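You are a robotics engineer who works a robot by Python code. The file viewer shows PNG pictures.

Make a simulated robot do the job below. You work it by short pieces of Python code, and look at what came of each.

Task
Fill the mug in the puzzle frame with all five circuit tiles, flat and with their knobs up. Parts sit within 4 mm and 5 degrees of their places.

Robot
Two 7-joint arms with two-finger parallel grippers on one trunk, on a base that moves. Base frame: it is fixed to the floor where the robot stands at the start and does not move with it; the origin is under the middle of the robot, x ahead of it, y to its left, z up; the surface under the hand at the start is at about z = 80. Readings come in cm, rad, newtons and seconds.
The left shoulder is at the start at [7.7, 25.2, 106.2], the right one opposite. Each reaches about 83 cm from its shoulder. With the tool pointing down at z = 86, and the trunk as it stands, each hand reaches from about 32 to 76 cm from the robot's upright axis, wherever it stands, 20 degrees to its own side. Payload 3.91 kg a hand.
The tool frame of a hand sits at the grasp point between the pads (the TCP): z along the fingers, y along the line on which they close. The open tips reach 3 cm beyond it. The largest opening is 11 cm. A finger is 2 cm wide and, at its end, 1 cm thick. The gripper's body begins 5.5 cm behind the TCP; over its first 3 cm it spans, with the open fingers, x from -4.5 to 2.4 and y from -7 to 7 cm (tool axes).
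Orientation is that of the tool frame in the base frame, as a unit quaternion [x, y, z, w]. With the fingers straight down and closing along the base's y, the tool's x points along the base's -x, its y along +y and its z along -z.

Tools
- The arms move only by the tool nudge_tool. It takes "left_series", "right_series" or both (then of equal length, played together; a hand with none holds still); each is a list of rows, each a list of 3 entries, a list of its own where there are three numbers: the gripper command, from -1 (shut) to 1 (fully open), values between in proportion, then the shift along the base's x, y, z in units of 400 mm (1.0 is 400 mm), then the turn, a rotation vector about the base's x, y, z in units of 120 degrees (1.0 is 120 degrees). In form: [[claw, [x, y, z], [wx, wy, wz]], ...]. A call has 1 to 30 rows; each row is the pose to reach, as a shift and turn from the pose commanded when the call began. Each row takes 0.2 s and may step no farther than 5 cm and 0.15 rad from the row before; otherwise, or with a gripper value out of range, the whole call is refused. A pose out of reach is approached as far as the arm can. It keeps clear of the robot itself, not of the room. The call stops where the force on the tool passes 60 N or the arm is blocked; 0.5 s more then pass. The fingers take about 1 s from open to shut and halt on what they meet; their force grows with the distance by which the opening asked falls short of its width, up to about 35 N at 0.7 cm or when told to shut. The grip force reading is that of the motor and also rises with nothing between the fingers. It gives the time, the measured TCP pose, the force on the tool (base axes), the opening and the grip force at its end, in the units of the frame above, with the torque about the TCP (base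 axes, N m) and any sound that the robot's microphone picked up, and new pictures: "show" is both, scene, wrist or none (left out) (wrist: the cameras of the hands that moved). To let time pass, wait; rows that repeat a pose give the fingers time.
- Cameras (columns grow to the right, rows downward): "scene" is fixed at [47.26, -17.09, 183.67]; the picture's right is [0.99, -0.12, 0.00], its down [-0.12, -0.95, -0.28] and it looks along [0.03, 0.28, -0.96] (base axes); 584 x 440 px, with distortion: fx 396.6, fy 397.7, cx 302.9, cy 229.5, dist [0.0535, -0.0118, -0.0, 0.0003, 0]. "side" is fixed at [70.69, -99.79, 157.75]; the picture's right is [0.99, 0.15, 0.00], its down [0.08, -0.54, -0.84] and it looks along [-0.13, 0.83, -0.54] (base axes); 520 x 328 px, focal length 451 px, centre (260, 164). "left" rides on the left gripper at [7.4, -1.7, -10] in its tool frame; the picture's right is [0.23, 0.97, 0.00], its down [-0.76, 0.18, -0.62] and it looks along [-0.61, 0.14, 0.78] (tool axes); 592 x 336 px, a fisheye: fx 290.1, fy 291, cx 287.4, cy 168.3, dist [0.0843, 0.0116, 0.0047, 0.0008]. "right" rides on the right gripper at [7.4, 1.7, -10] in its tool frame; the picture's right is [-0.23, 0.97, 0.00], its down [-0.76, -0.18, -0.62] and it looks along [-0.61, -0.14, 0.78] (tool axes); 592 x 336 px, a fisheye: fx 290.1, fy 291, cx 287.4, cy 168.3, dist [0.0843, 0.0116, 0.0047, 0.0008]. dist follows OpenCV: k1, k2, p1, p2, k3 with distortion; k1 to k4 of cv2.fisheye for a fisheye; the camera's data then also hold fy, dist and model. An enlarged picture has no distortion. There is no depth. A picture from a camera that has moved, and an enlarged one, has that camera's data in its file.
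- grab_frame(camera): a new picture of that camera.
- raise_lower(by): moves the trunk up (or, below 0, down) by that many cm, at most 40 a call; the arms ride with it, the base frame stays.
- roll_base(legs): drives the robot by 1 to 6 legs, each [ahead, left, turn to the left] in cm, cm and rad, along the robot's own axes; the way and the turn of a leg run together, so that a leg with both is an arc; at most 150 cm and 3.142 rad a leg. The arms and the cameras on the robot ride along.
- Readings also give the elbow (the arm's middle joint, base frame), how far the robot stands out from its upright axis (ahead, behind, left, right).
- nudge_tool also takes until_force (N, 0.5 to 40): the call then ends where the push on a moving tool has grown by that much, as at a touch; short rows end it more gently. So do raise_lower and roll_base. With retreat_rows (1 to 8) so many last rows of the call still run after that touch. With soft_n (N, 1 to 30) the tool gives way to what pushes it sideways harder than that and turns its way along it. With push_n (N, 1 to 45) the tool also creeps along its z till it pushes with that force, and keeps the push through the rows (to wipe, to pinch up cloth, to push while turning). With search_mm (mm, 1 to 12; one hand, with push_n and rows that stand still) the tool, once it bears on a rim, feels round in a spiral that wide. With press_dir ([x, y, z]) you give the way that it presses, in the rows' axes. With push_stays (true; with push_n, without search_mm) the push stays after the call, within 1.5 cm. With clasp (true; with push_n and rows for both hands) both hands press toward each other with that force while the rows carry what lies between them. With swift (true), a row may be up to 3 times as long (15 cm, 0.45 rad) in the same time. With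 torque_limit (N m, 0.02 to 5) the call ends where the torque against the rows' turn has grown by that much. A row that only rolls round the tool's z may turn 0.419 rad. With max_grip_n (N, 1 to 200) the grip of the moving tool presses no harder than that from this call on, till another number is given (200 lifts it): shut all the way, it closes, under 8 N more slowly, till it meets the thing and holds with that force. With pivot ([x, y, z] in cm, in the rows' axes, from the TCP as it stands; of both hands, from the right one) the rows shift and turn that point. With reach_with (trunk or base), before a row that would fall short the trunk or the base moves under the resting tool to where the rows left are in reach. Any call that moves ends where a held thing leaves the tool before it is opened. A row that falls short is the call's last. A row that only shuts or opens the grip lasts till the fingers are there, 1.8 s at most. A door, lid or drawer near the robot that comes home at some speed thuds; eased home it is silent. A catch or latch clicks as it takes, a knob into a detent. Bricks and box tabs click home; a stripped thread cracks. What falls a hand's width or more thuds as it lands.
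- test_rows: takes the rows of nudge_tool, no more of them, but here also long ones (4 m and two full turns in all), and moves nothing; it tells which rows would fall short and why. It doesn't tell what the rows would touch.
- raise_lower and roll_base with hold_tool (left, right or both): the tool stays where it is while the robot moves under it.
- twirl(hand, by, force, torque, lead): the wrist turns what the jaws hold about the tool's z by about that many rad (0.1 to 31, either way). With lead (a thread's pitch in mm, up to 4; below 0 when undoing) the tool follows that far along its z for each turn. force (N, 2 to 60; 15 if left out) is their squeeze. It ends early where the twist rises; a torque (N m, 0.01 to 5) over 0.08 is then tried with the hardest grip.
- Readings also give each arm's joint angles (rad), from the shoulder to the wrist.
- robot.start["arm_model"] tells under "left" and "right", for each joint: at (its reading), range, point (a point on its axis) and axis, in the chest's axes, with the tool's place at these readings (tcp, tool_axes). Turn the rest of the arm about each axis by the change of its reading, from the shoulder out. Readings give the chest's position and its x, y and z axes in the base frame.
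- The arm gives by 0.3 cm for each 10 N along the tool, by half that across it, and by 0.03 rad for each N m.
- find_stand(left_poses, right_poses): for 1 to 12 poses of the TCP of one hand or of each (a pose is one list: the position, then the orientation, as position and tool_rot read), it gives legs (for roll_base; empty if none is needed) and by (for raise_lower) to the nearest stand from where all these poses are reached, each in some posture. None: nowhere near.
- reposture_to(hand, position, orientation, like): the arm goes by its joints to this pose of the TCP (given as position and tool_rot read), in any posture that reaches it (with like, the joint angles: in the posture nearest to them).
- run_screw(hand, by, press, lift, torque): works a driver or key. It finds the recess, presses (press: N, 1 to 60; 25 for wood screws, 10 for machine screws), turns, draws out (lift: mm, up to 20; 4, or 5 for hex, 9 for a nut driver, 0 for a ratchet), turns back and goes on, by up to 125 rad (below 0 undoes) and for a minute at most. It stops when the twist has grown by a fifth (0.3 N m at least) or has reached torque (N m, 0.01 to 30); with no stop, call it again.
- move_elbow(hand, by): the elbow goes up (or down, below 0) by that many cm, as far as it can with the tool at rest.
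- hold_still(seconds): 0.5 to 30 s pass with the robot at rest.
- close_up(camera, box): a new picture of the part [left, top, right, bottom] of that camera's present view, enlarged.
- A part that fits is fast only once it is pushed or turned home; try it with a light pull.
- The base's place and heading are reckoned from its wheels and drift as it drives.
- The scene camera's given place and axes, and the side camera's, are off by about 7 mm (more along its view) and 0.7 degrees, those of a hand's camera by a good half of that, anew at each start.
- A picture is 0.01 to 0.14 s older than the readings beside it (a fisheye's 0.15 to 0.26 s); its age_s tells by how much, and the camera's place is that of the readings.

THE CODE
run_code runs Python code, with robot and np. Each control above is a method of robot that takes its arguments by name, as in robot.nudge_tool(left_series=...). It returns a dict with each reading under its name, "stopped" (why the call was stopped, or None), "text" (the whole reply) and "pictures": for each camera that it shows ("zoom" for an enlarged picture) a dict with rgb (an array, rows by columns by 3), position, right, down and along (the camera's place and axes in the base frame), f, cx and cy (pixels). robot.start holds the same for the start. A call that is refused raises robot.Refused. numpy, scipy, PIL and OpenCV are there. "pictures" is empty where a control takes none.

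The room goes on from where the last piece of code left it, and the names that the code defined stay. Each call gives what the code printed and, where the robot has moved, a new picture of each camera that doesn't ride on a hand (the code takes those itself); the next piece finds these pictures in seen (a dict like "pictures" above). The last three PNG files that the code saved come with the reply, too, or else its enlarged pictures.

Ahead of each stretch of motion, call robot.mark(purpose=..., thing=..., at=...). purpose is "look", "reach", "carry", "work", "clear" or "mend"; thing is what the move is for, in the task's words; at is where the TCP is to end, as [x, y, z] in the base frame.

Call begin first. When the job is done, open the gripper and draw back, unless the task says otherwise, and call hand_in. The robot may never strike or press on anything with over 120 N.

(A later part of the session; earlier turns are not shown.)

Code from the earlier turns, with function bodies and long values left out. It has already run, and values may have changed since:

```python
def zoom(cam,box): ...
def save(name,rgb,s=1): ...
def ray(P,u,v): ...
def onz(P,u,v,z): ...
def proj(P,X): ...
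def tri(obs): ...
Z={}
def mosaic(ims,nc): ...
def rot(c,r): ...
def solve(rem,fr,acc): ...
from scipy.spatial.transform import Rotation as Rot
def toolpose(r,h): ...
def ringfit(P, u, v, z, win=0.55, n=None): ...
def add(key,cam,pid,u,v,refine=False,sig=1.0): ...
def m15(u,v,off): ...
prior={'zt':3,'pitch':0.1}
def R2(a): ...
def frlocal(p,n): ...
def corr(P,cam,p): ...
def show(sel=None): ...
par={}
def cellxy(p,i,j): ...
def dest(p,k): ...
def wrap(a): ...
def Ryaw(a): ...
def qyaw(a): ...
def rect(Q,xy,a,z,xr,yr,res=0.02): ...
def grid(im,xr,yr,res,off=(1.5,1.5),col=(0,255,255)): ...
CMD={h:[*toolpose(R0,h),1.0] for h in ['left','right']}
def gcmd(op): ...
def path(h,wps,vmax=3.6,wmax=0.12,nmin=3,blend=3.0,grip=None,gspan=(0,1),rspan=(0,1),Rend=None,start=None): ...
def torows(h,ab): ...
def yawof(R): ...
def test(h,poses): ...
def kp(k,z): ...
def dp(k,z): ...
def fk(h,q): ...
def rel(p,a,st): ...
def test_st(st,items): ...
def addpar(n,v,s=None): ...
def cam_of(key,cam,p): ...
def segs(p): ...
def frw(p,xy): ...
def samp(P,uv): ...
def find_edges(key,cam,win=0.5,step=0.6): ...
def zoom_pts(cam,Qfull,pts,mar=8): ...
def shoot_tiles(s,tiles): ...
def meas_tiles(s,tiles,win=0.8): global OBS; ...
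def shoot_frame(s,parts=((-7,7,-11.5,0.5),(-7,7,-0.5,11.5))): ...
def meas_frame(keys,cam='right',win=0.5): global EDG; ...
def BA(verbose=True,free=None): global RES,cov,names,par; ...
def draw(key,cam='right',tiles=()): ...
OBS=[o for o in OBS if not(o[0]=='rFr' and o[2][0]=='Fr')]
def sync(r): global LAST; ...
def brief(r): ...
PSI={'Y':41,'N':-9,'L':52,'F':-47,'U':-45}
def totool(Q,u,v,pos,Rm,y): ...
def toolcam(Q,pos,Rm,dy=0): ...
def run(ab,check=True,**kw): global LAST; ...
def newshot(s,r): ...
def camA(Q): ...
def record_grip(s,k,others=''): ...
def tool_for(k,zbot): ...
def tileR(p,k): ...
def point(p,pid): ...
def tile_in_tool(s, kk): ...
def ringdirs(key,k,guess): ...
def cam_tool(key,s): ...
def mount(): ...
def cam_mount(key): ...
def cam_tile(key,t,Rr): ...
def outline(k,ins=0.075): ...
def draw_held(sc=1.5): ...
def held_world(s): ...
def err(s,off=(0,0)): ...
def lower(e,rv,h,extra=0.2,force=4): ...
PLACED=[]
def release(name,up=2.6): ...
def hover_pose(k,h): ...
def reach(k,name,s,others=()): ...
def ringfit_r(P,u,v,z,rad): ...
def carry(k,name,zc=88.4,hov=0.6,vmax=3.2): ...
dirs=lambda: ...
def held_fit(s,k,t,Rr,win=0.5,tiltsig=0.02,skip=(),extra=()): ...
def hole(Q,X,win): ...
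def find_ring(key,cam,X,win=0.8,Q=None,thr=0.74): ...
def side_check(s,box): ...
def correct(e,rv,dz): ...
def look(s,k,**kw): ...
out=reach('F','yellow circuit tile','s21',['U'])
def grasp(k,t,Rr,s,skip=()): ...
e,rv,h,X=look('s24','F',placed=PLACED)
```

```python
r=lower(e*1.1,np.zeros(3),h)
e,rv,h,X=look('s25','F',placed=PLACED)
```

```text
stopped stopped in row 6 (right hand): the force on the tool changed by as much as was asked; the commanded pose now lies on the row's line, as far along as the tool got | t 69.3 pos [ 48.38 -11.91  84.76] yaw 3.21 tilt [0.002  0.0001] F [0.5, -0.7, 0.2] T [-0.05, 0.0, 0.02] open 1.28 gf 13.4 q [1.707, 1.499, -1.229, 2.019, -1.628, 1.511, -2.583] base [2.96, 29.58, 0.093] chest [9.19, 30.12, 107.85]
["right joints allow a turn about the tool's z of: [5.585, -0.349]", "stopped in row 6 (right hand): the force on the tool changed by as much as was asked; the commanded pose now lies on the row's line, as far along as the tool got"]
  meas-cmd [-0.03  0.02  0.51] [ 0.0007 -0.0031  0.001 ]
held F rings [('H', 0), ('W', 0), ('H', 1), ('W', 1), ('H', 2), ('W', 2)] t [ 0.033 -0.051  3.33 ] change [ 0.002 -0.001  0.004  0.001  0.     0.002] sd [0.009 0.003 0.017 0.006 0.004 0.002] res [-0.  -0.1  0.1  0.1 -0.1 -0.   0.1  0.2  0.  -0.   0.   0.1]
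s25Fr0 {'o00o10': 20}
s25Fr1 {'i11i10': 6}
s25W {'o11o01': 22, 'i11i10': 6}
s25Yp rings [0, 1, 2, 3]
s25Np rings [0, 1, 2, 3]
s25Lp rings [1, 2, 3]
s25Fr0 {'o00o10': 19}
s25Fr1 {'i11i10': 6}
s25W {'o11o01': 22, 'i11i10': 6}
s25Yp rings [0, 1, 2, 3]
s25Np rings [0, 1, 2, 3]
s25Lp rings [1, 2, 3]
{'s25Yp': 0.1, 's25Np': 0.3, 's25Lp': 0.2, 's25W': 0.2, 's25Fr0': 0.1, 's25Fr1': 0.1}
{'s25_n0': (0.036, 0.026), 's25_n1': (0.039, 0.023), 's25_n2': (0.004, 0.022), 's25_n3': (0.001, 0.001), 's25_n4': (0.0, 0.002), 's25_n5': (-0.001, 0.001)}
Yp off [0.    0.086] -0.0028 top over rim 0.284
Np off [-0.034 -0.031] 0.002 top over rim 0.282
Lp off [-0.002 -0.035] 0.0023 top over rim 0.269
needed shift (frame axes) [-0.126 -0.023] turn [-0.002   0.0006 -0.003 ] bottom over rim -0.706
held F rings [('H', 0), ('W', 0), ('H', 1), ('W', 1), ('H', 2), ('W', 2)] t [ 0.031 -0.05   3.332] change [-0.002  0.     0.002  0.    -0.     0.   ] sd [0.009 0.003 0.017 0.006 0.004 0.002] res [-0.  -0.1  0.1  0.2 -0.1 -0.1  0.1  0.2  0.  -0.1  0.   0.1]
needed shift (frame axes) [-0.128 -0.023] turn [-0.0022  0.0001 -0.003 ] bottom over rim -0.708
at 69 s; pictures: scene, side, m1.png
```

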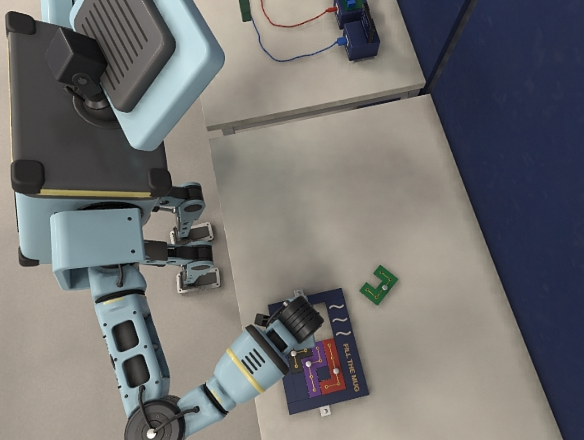

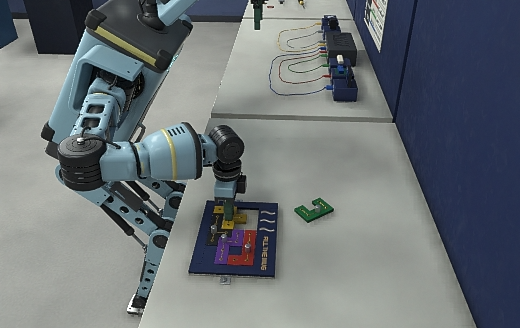

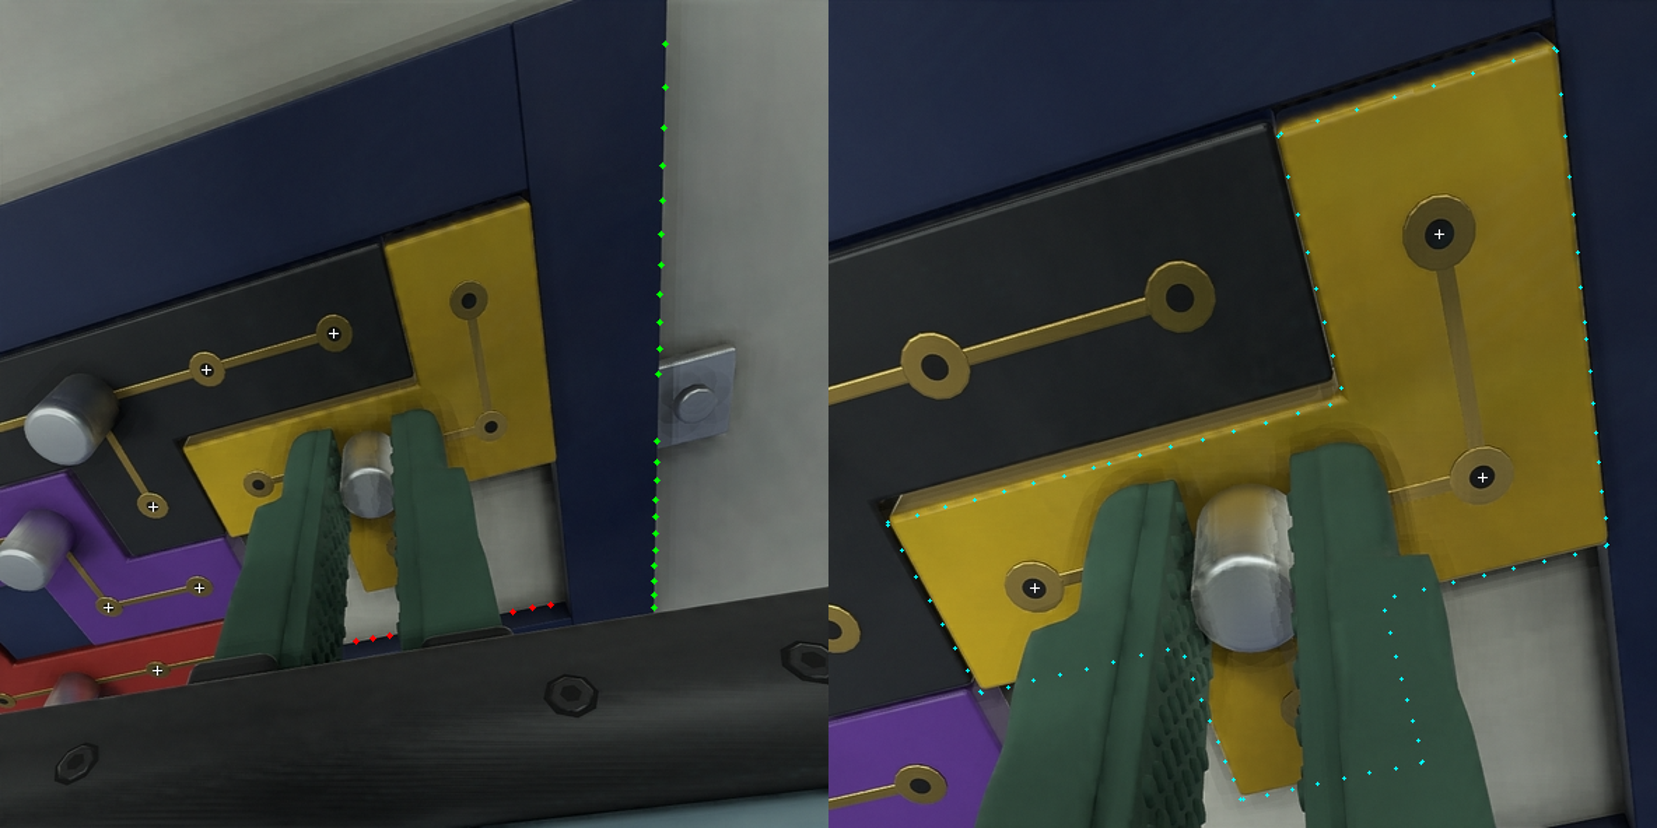

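```python
p0,Rc,g=CMD['right'];d=np.r_[R2(par['Fr_a'])@np.array([-0.16,-0.01]),0.0]
r=run([(g,p0+d,Rc),(g,p0+d,Rc)])
e,rv,h,X=look('s26','F',placed=PLACED)
```

```text
stopped None | t 69.8 pos [ 48.24 -11.88  84.65] yaw 2.98 tilt [ 0.0021 -0.0039] F [1.6, -0.9, -1.0] T [-0.05, -0.03, -0.04] open 1.28 gf 13.3 q [1.705, 1.504, -1.229, 2.028, -1.628, 1.508, -2.58] base [2.96, 29.58, 0.093] chest [9.2, 30.1, 107.86]
["right joints allow a turn about the tool's z of: [5.585, -0.349]"]
  meas-cmd [ 0.02  0.06 -0.11] [ 0.0001 -0.004  -0.004 ]
held F rings [('H', 0), ('W', 0), ('H', 1), ('W', 1), ('H', 2), ('W', 2)] t [ 0.033 -0.053  3.332] change [ 0.002 -0.003  0.     0.    -0.     0.   ] sd [0.009 0.003 0.017 0.006 0.004 0.002] res [-0.  -0.1  0.1  0.2 -0.1 -0.1  0.1  0.2  0.  -0.1 -0.   0.1]
s26Fr0 {'o00o10': 19}
s26Fr1 {'i11i10': 6}
s26W {'o11o01': 23, 'i11i10': 6}
s26Yp rings [0, 1, 2, 3]
s26Np rings [0, 1, 2, 3]
s26Lp rings [1, 2, 3]
s26Fr0 {'o00o10': 19}
s26Fr1 {'i11i10': 6}
s26W {'o11o01': 23, 'i11i10': 6}
s26Yp rings [0, 1, 2, 3]
s26Np rings [0, 1, 2, 3]
s26Lp rings [1, 2, 3]
{'s26Yp': 0.1, 's26Np': 0.1, 's26Lp': 0.2, 's26W': 0.3, 's26Fr0': 0.1, 's26Fr1': 0.2}
{'s26_n0': (0.145, 0.025), 's26_n1': (0.068, 0.022), 's26_n2': (0.01, 0.022), 's26_n3': (0.0, 0.001), 's26_n4': (-0.0, 0.002), 's26_n5': (0.002, 0.001)}
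Yp off [-0.001  0.085] -0.0028 top over rim 0.283
Np off [-0.035 -0.032] 0.002 top over rim 0.281
Lp off [-0.003 -0.035] 0.0022 top over rim 0.269
needed shift (frame axes) [-0.09  -0.033] turn [-0.0019  0.0004 -0.0035] bottom over rim -0.704
held F rings [('H', 0), ('W', 0), ('H', 1), ('W', 1), ('H', 2), ('W', 2)] t [ 0.026 -0.056  3.336] change [-0.007 -0.003  0.004  0.    -0.    -0.   ] sd [0.009 0.003 0.017 0.006 0.004 0.002] res [-0.  -0.1  0.1  0.2 -0.1 -0.1  0.1  0.2  0.  -0.1 -0.   0.1]
needed shift (frame axes) [-0.097 -0.03 ] turn [-0.002   0.0001 -0.0035] bottom over rim -0.708
at 70 s; pictures: scene, side, m1.png
```

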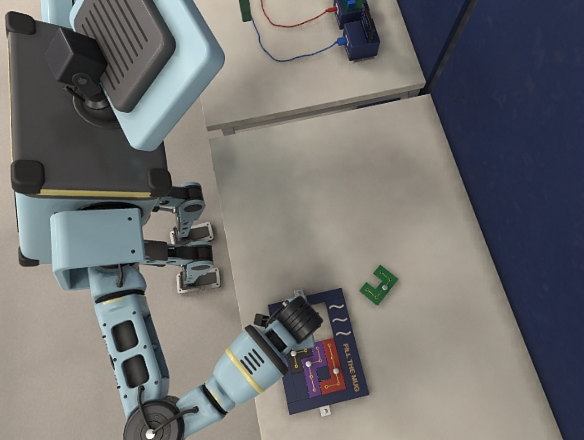

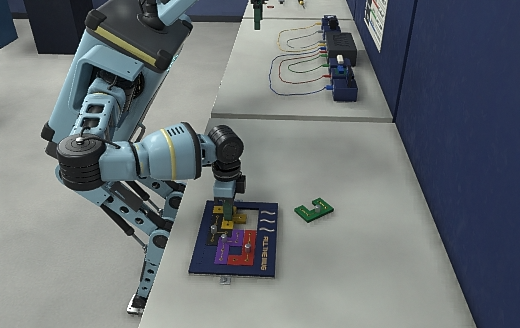

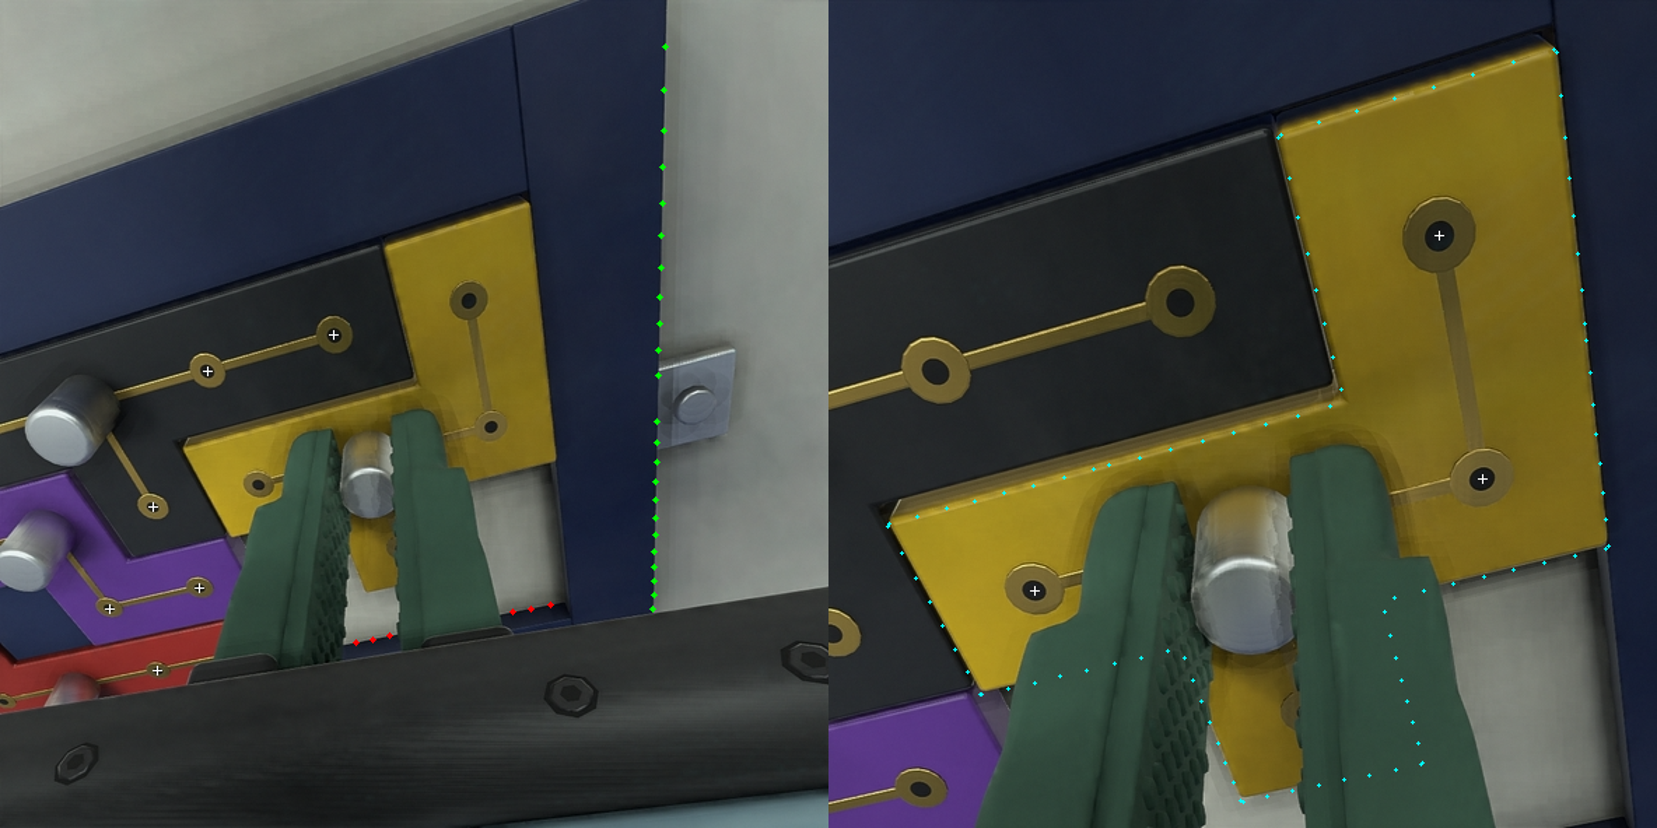

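```python
for i in range(3): prior[f's26_n{i}']=0.3
PSI['U']=-52
release('yellow circuit tile')
out=reach('U','green circuit tile','s27',[])
def survey(tag):
    global OBS
    Z[tag+'a']=zoom('scene',[272,295,362,363]);Z[tag+'b']=zoom('scene',[280,335,370,403]);Z[tag+'c']=zoom('side',[200,203,280,253])
    OBS=[o for o in OBS if o[0] not in(tag+'a',tag+'b',tag+'c')]
    for key,cam in[(tag+'a','scene'),(tag+'b','scene'),(tag+'c','side')]:
        for kk in PLACED:
            for n in range(4):
                uv=find_ring(key,cam,point(par,(kk,n)),0.35)
                if uv is not None: OBS.append((key,cam,(kk,n),uv[0],uv[1],0.5))
    BA(False);print({k[0]:(len(v)//2,float(np.abs(v).max().round(1))) for k,v in RES.items() if k[0].startswith(tag)})
    for kk in PLACED:
        d,a=dest(par,kk[0]);print(kk,'off',(R2(-par['Fr_a'])@(np.array([par[kk+'_x'],par[kk+'_y']])-d)).round(3),round(wrap(par[kk+'_a']-a),4),'top over rim',round(par[kk+'_z']-par['zf'],3))
    save('m2.png',mosaic([draw(tag+'a','scene'),draw(tag+'c','side')],2),1.5)
survey('v1')
```

```text
stopped None | t 71.2 pos [ 48.14 -11.97  87.11] yaw 3.55 tilt [0.004  0.0001] F [0.4, 0.8, 0.4] T [0.02, -0.02, 0.02] open 2.89 gf 0.0 q [1.738, 1.511, -1.185, 2.035, -1.592, 1.576, -2.587] base [2.96, 29.58, 0.093] chest [9.18, 30.12, 107.86]
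["right joints allow a turn about the tool's z of: [5.585, -0.349]"]
  meas-cmd [-0.08 -0.03 -0.25] [0.002 0.    0.006]
stopped None | t 74.1 pos [70.82 -5.14 86.37] yaw -51.95 tilt [0.0026 0.0054] F [-0.2, 0.3, 0.2] T [-0.03, -0.01, 0.02] open 3.4 gf 0.1 q [1.911, 0.749, -1.189, 1.044, -1.822, 1.693, -1.888] base [2.96, 29.58, 0.093] chest [9.32, 30.15, 108.1]
["right joints allow a turn about the tool's z of: [4.887, -1.047]"]
  meas-cmd [ 0.02  0.01 -0.15] [0.0026 0.0054 0.0008]
s27U rings [0, 1, 3]
{'zt': (80.723, 0.135), 'zf': (81.028, 0.134), 'U_x': (70.764, 0.04), 'U_y': (-5.219, 0.045), 'U_a': (0.744, 0.002), 's27_n0': (0.042, 0.038), 's27_n1': (-0.047, 0.039), 's27_n2': (-0.018, 0.036), 's27_n3': (-0.0, 0.003), 's27_n4': (-0.0, 0.003), 's27_n5': (0.001, 0.002)}
{'s27U': 0.2}
tile in tool [ 0.01 -0.08  5.63]
{'v1a': (5, 0.7), 'v1b': (10, 0.4), 'v1c': (13, 0.6)}
Yp off [-0.01   0.085] -0.0028 top over rim 0.288
Np off [-0.043 -0.032] 0.0021 top over rim 0.286
Lp off [-0.017 -0.027] 0.0025 top over rim 0.282
Fp off [-0.047  0.038] 0.0007 top over rim 0.279
at 74 s; pictures: scene, side, m1.png, m2.png
```

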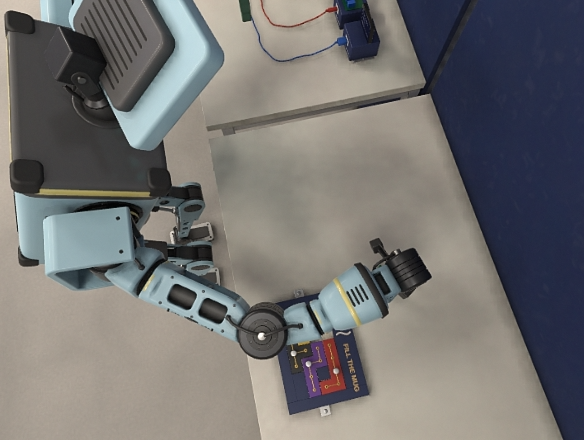

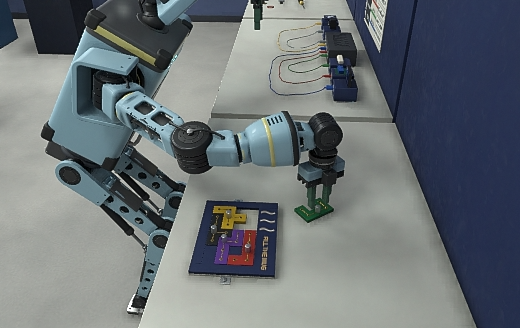

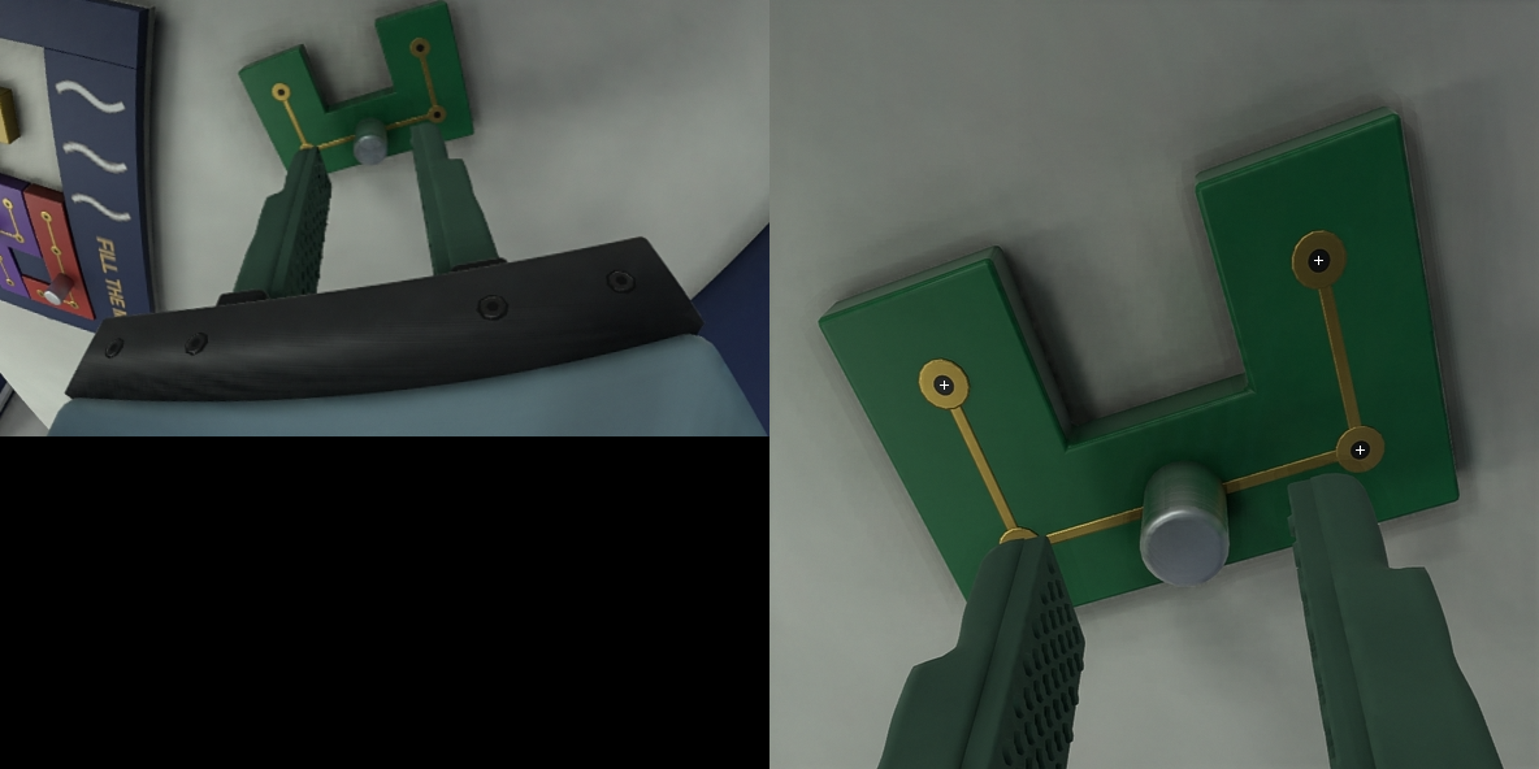

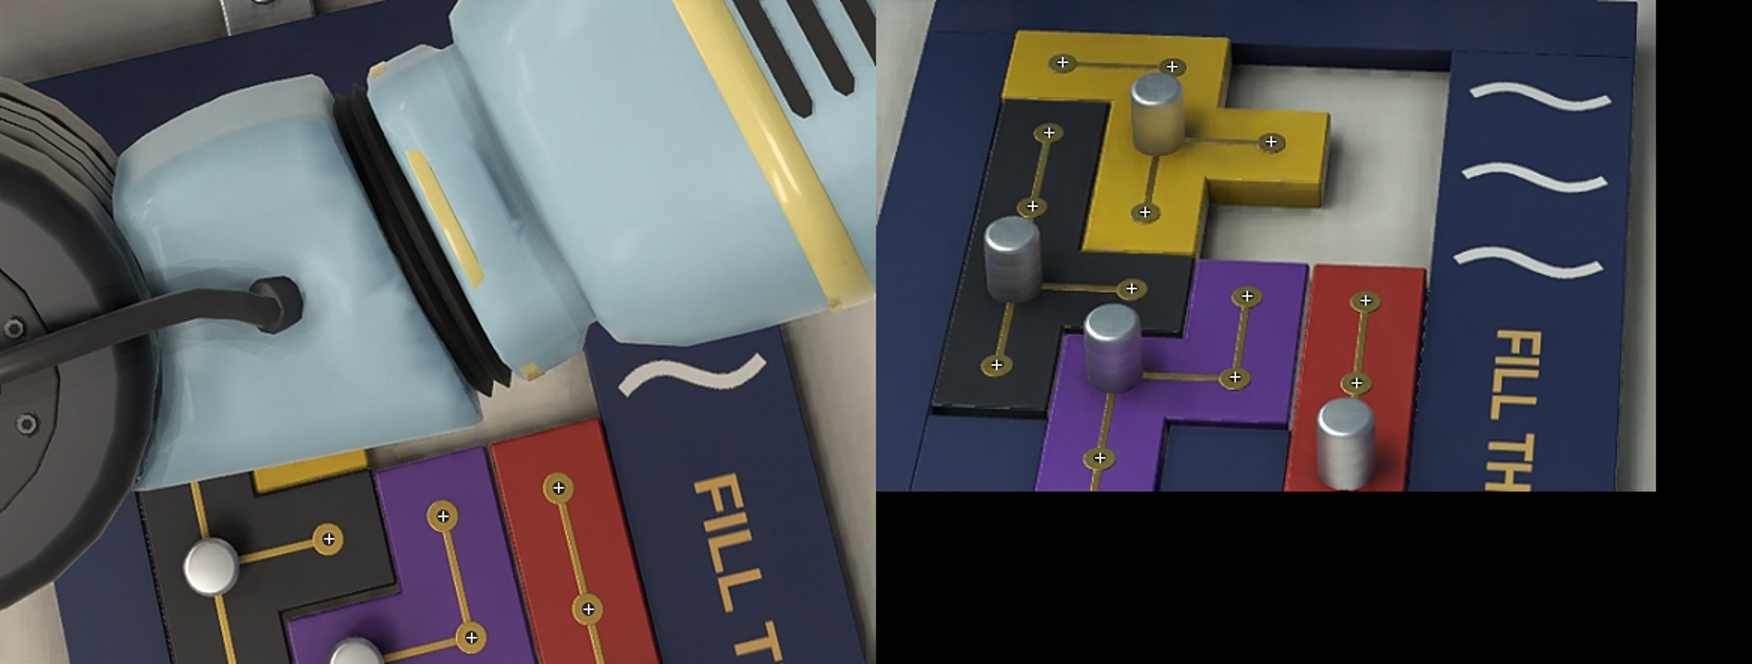

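```python
grasp('U',*out,'s28')
```

```text
stopped None | t 76.1 pos [70.82 -5.02 84.13] yaw -51.95 tilt [0.0008 0.0063] F [-0.7, -0.5, -0.2] T [0.0, 0.02, -0.03] open 1.33 gf 9.7 q [1.874, 0.745, -1.194, 1.04, -1.829, 1.651, -1.89] base [2.96, 29.58, 0.093] chest [9.32, 30.15, 108.1]
["right joints allow a turn about the tool's z of: [4.887, -1.047]"]
  meas-cmd [ 0.05  0.1  -0.09] [0.0008 0.0063 0.0008]
held U rings [('H', 0), ('H', 1), ('H', 2), ('H', 3)] t [-0.095 -0.028  3.373] change [-0.045  0.042  0.043  0.002  0.001  0.001] sd [0.006 0.004 0.014 0.004 0.004 0.001] res [-0.  -0.   0.   0.1 -0.   0.   0.  -0. ]
at 76 s; pictures: scene, side, m1.png
```

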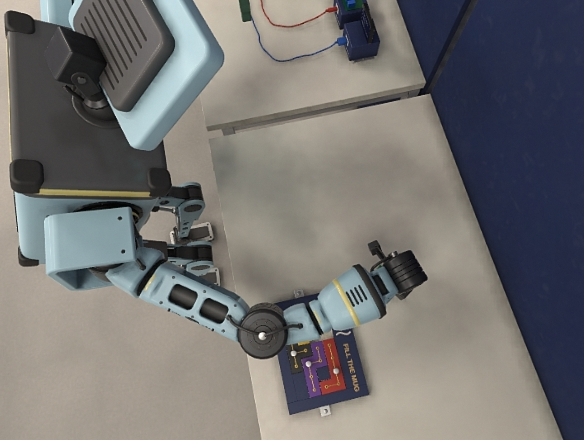

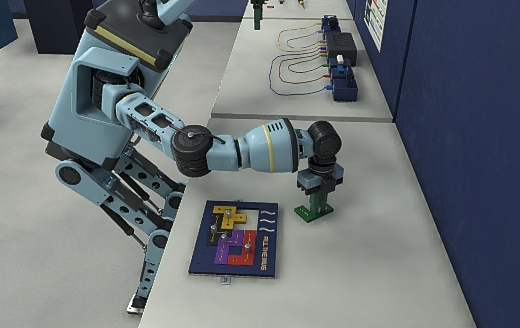

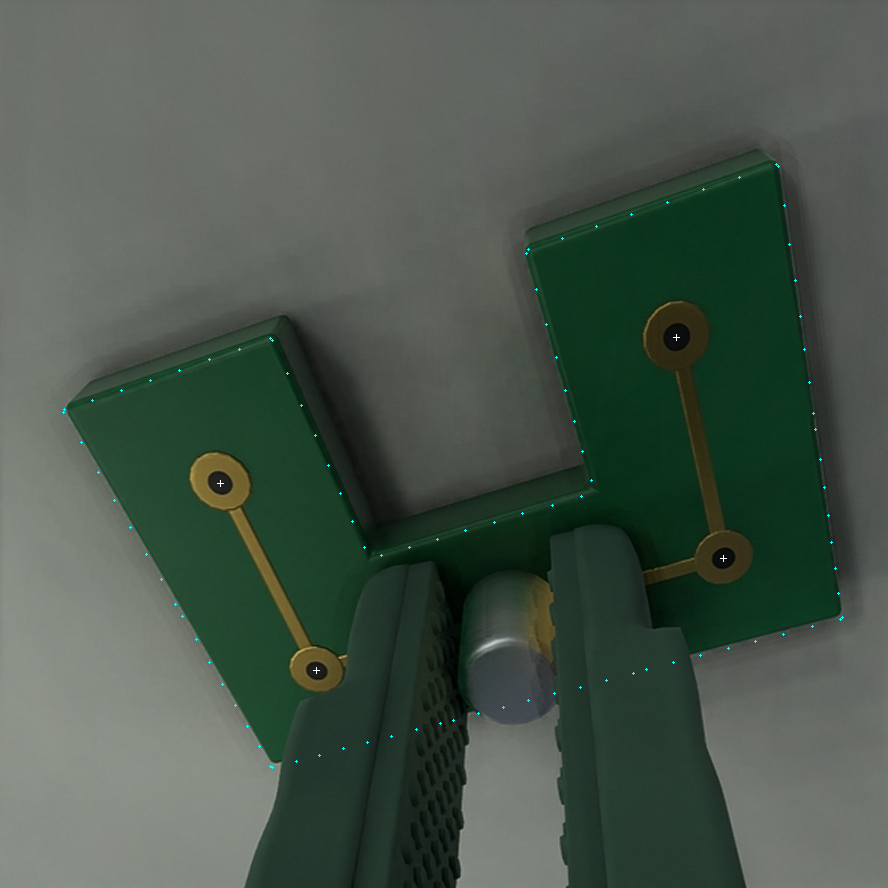

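```python
OFF=np.array([-0.06,-0.03])
CMD['right'][0]=CMD['right'][0]+np.array([0.0,0.0,-0.1])
pT,RT=tool_for('U',par['zf']+0.42);pT=pT+np.r_[R2(par['Fr_a'])@OFF,0]
robot.mark(purpose='carry',thing='green circuit tile',at=(pT-[0,0,1.14]).round(2).tolist())
p0=CMD['right'][0];zc=87.8
ab=path('right',[[p0[0],p0[1],zc],[pT[0],pT[1],zc],pT],Rend=RT,rspan=(0.15,0.8),blend=1.8,vmax=2.4)
r=run(ab[:-1]+[(-1,pT+[0,0,0.04],RT),(-1,pT,RT),(-1,pT,RT)])
look('s29','U',placed=PLACED);e,rv,h,X=err('s29',OFF)
```

```text
stopped None | t 79.6 pos [ 53.93 -11.41  85.79] yaw 1.26 tilt [0.004 0.004] F [-0.7, -0.4, -0.1] T [0.05, -0.03, 0.05] open 1.31 gf 14.4 q [1.717, 1.328, -1.155, 1.819, -1.655, 1.616, -2.597] base [2.96, 29.58, 0.093] chest [9.33, 30.15, 108.1]
["right joints allow a turn about the tool's z of: [5.585, -0.349]"]
  meas-cmd [-0.15 -0.05 -0.03] [0.006  0.0005 0.0011]
held U rings [('H', 0), ('W', 0), ('H', 1), ('W', 1), ('H', 2), ('W', 2), ('H', 3), ('W', 3)] t [-0.094 -0.05   3.369] change [ 0.001 -0.023 -0.004 -0.001  0.001 -0.003] sd [0.005 0.003 0.012 0.004 0.004 0.001] res [-0.1 -0.1  0.1  0.1 -0.  -0.1  0.1  0.2 -0.  -0.1  0.   0.1 -0.  -0.1
  0.1  0.2]
s29Fr0 {'o00o10': 23, 'o10o11': 16}
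s29Fr1 {'o00o10': 8, 'o10o11': 27}
s29W {'o10o11': 25, 'o11o01': 21}
s29Yp rings [0, 1, 2, 3]
s29Np rings [0, 1, 2, 3]
s29Lp rings [0, 1, 2, 3]
s29Fp rings [1, 2, 3]
s29Fr0 {'o00o10': 23, 'o10o11': 16}
s29Fr1 {'o00o10': 7, 'o10o11': 27}
s29W {'o10o11': 25, 'o11o01': 22}
s29Yp rings [0, 1, 2, 3]
s29Np rings [0, 1, 2, 3]
s29Lp rings [0, 1, 2, 3]
s29Fp rings [1, 2, 3]
{'s29Yp': 0.4, 's29Np': 0.2, 's29Lp': 0.2, 's29Fp': 0.2, 's29W': 0.4, 's29Fr0': 0.1, 's29Fr1': 0.2}
{'s29_n0': (0.049, 0.023), 's29_n1': (-0.015, 0.022), 's29_n2': (-0.0, 0.02), 's29_n3': (0.002, 0.001), 's29_n4': (-0.001, 0.001), 's29_n5': (-0.0, 0.001)}
Yp off [-0.009  0.085] -0.0028 top over rim 0.288
Np off [-0.043 -0.032] 0.0022 top over rim 0.286
Lp off [-0.015 -0.027] 0.0026 top over rim 0.282
Fp off [-0.045  0.032] 0.0011 top over rim 0.285
needed shift (frame axes) [0.17 0.01] turn [-0.0037 -0.0004  0.0019] bottom over rim 0.471
held U rings [('H', 0), ('W', 0), ('H', 1), ('W', 1), ('H', 2), ('W', 2), ('H', 3), ('W', 3)] t [-0.096 -0.053  3.37 ] change [-0.002 -0.002  0.001 -0.     0.    -0.   ] sd [0.005 0.003 0.012 0.004 0.004 0.001] res [-0.1 -0.1  0.1  0.1 -0.  -0.1  0.1  0.1 -0.  -0.1  0.   0.1 -0.  -0.1
  0.1  0.2]
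needed shift (frame axes) [0.168 0.012] turn [-0.0035 -0.0001  0.002 ] bottom over rim 0.47
needed shift (frame axes) [ 0.108 -0.018] turn [-0.0035 -0.0001  0.002 ] bottom over rim 0.47
at 80 s; pictures: scene, side, m1.png
```

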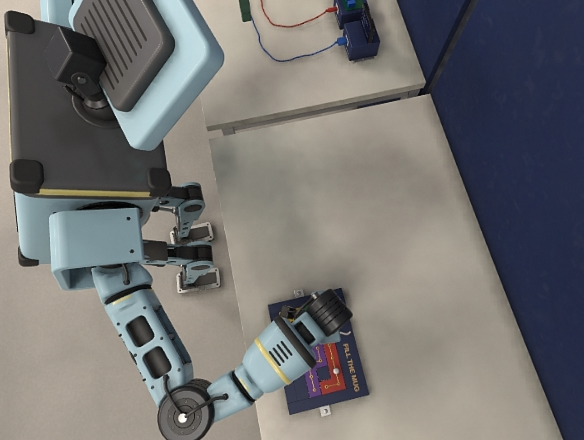

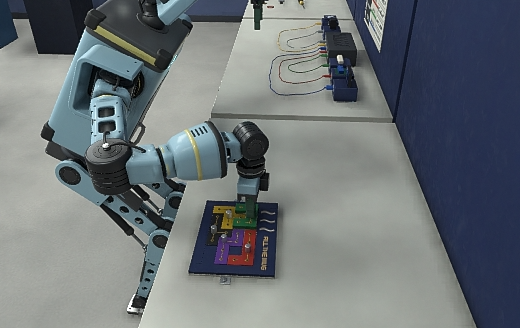

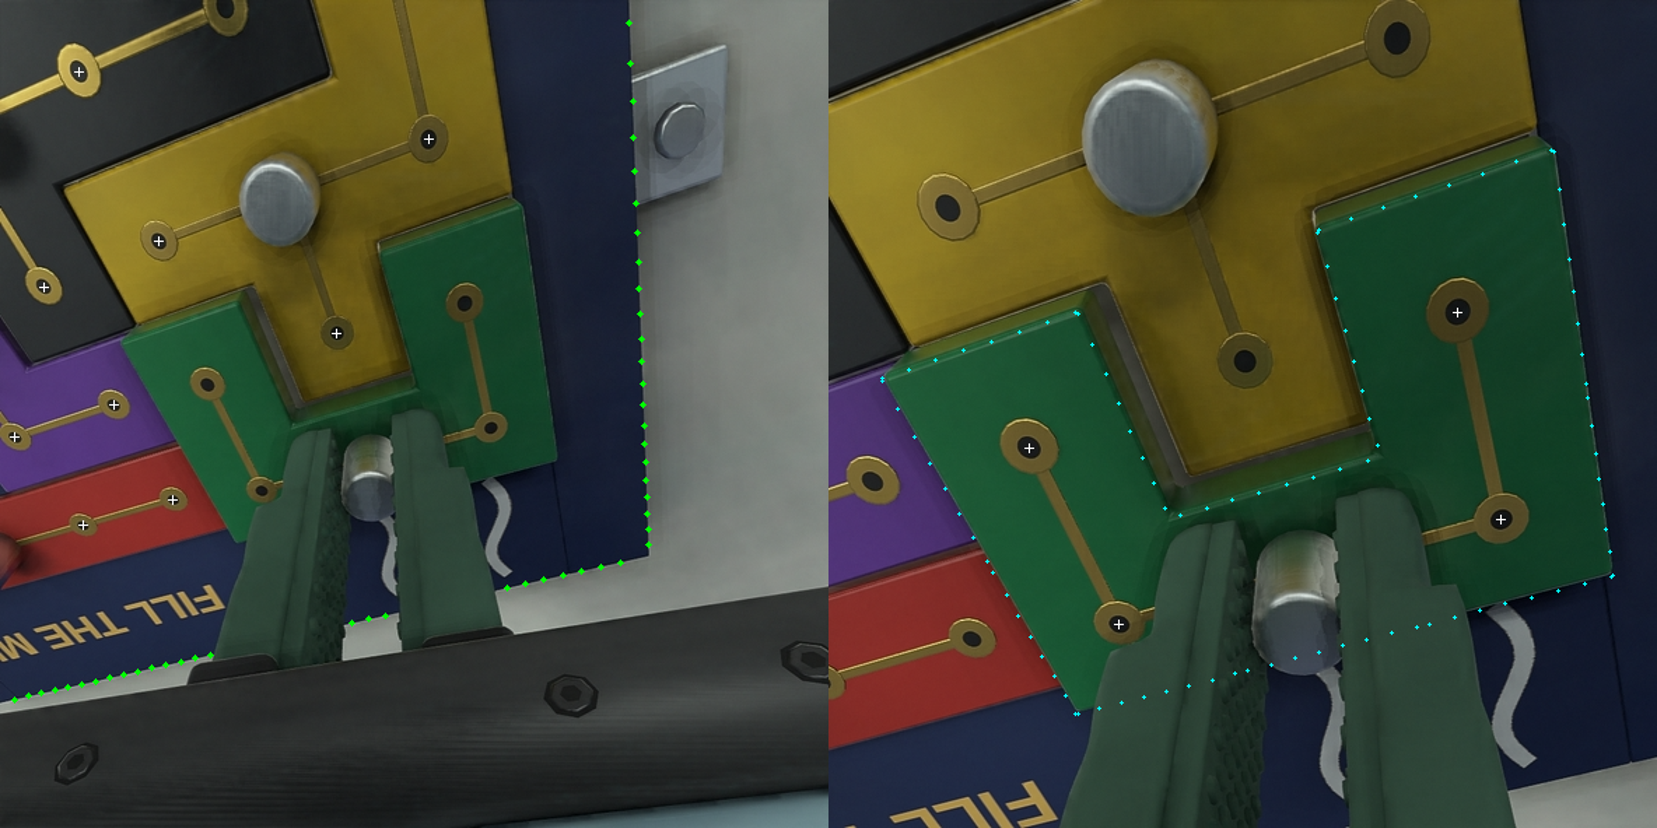

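```python
r=lower(e*0.85,np.zeros(3),h)
e,rv,h,X=look('s30','U',placed=PLACED)
```

```text
stopped stopped in row 6 (right hand): the force on the tool changed by as much as was asked; the commanded pose now lies on the row's line, as far along as the tool got | t 81.5 pos [ 54.13 -11.31  84.71] yaw 1.26 tilt [0.004 0.004] F [-0.1, 0.0, 0.0] T [-0.05, -0.01, 0.0] open 1.31 gf 13.5 q [1.696, 1.321, -1.161, 1.812, -1.67, 1.59, -2.597] base [2.96, 29.58, 0.093] chest [9.32, 30.16, 108.1]
["right joints allow a turn about the tool's z of: [5.585, -0.349]", "stopped in row 6 (right hand): the force on the tool changed by as much as was asked; the commanded pose now lies on the row's line, as far along as the tool got"]
  meas-cmd [-0.04  0.06  0.31] [0.006  0.0005 0.0011]
held U rings [('H', 0), ('W', 0), ('H', 1), ('W', 1), ('H', 2), ('W', 2), ('H', 3), ('W', 3)] t [-0.093 -0.052  3.37 ] change [0.002 0.    0.    0.002 0.002 0.002] sd [0.005 0.003 0.012 0.004 0.004 0.001] res [-0.1 -0.1  0.1  0.1 -0.1 -0.   0.1  0.1 -0.  -0.1  0.   0.1 -0.  -0.1
  0.1  0.1]
s30Fr0 {'o00o10': 20}
s30Fr1 {'o00o10': 10, 'o10o11': 10}
s30W {'o10o11': 11, 'o11o01': 21}
s30Yp rings [0, 1, 2, 3]
s30Np rings [0, 1, 2, 3]
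s30Lp rings [0, 1, 2, 3]
s30Fp rings [1, 2, 3]
s30Fr0 {'o00o10': 20}
s30Fr1 {'o00o10': 10, 'o10o11': 9}
s30W {'o10o11': 11, 'o11o01': 21}
s30Yp rings [0, 1, 2, 3]
s30Np rings [0, 1, 2, 3]
s30Lp rings [0, 1, 2, 3]
s30Fp rings [1, 2, 3]
{'s30Yp': 0.4, 's30Np': 0.2, 's30Lp': 0.2, 's30Fp': 0.3, 's30W': 0.3, 's30Fr0': 0.1, 's30Fr1': 0.1}
{'s30_n0': (-0.017, 0.022), 's30_n1': (-0.043, 0.021), 's30_n2': (0.031, 0.018), 's30_n3': (0.001, 0.001), 's30_n4': (-0.0, 0.001), 's30_n5': (0.001, 0.001)}
Yp off [-0.008  0.085] -0.0028 top over rim 0.287
Np off [-0.043 -0.032] 0.0022 top over rim 0.286
Lp off [-0.016 -0.027] 0.0025 top over rim 0.282
Fp off [-0.044  0.032] 0.001 top over rim 0.286
needed shift (frame axes) [ 0.027 -0.009] turn [-0.001  -0.0014  0.0011] bottom over rim -0.708
held U rings [('H', 0), ('W', 0), ('H', 1), ('W', 1), ('H', 2), ('W', 2), ('H', 3), ('W', 3)] t [-0.092 -0.053  3.368] change [ 0.001 -0.001 -0.002  0.     0.    -0.   ] sd [0.005 0.003 0.012 0.004 0.004 0.001] res [-0.1 -0.1  0.1  0.1 -0.1 -0.1  0.1  0.1 -0.  -0.1  0.   0.1 -0.  -0.1
  0.1  0.2]
needed shift (frame axes) [ 0.028 -0.009] turn [-0.0008 -0.0017  0.0011] bottom over rim -0.706
at 82 s; pictures: scene, side, m1.png
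```

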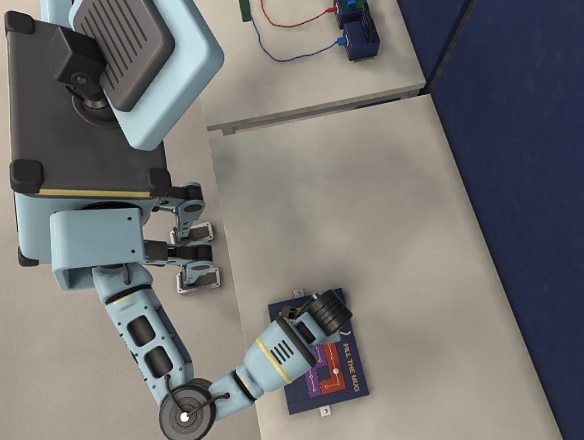

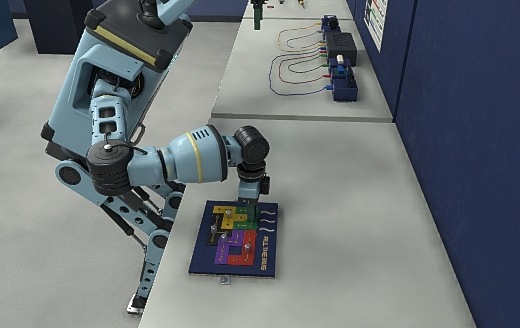

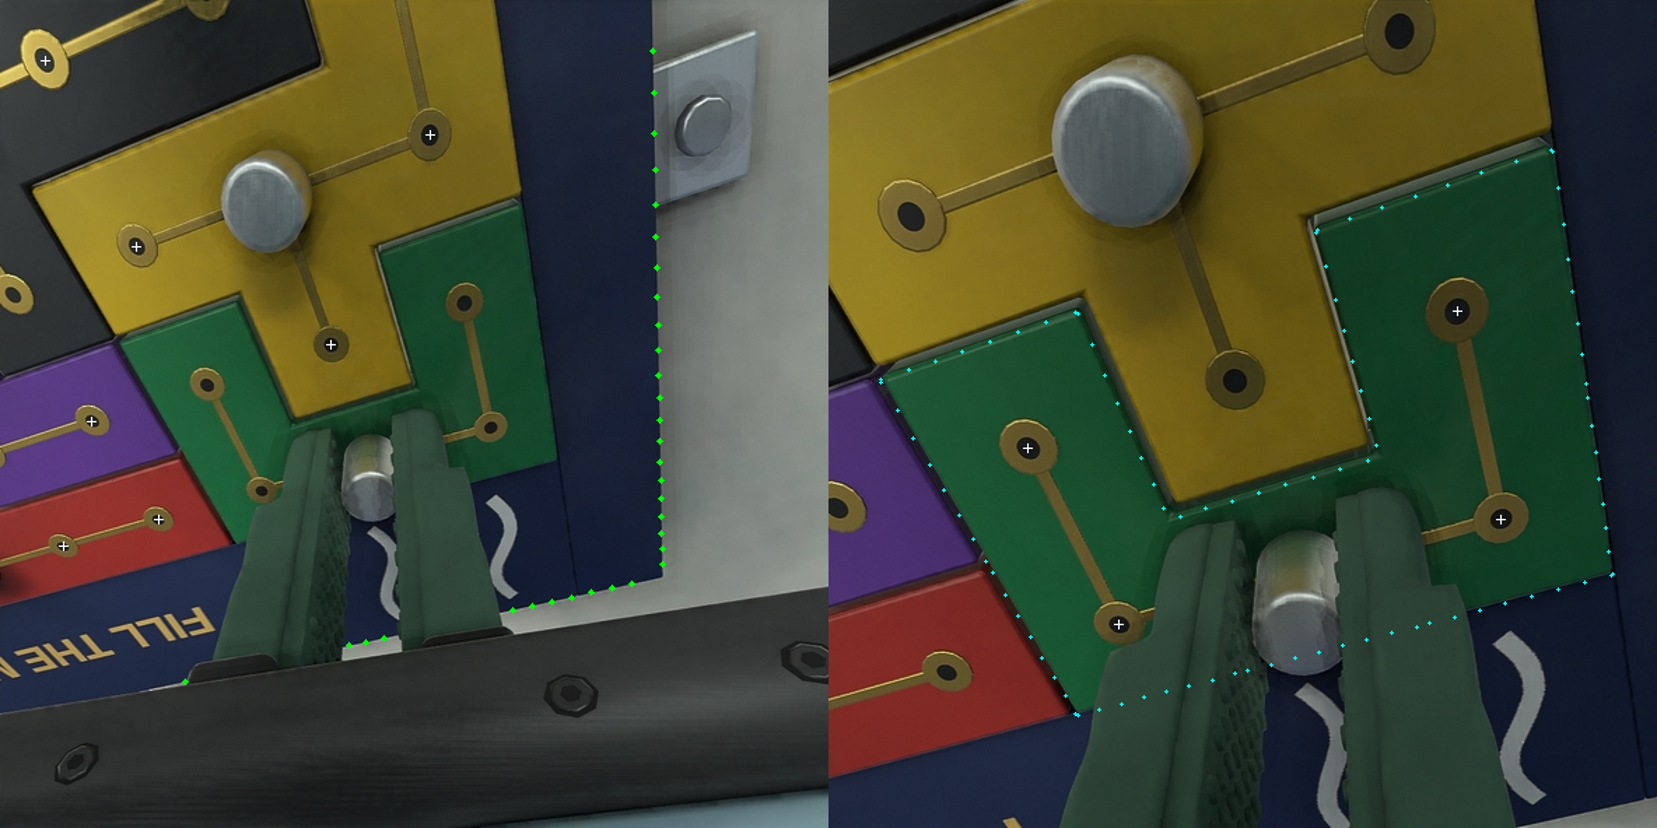

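```python
p0,Rc,g=CMD['right'];X,Rw=held_world('s30')
for a,v in dict(x=X[0],y=X[1],a=np.arctan2(Rw[1,0],Rw[0,0]),z=X[2]).items(): addpar(f'Up_{a}',v,0.3)
PLACED.append('Up')
end=[48,16,102];robot.mark(purpose='clear',thing='green circuit tile',at=end)
g1=gcmd(2.9)
ab=[(g1,p0,Rc)]+path('right',[p0+[0,0,9],end],start=(p0,Rc,g1),grip=1.0,gspan=(0.35,0.9),blend=4.0)
r=run(ab)
survey('v2')
a=zoom('scene',[255,280,385,420]);b=zoom('side',[183,192,288,285])
save('m1.png',mosaic([a['rgb'],b['rgb']],2),1.5)
```

```text
stopped None | t 85.1 pos [ 48.17  15.91 102.18] yaw 1.38 tilt [-0.0061  0.0059] F [0.2, -0.1, 0.2] T [-0.01, -0.02, -0.03] open 10.99 gf 0.2 q [2.344, 0.749, -1.375, 2.018, -1.267, 1.813, -1.747] base [2.96, 29.58, 0.093] chest [9.15, 30.05, 107.9]
["right joints allow a turn about the tool's z of: [4.887, -1.222]"]
  meas-cmd [ 0.17 -0.09  0.18] [-0.01    0.0019  0.002 ]
{'v2a': (13, 0.7), 'v2b': (13, 0.4), 'v2c': (17, 0.4)}
Yp off [-0.01   0.085] -0.0027 top over rim 0.288
Np off [-0.044 -0.033] 0.0022 top over rim 0.286
Lp off [-0.016 -0.028] 0.0026 top over rim 0.283
Fp off [-0.046  0.032] 0.001 top over rim 0.284
Up off [-0.038  0.013] -0.0012 top over rim 0.282
at 85 s; pictures: scene, side, m2.png, m1.png
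```

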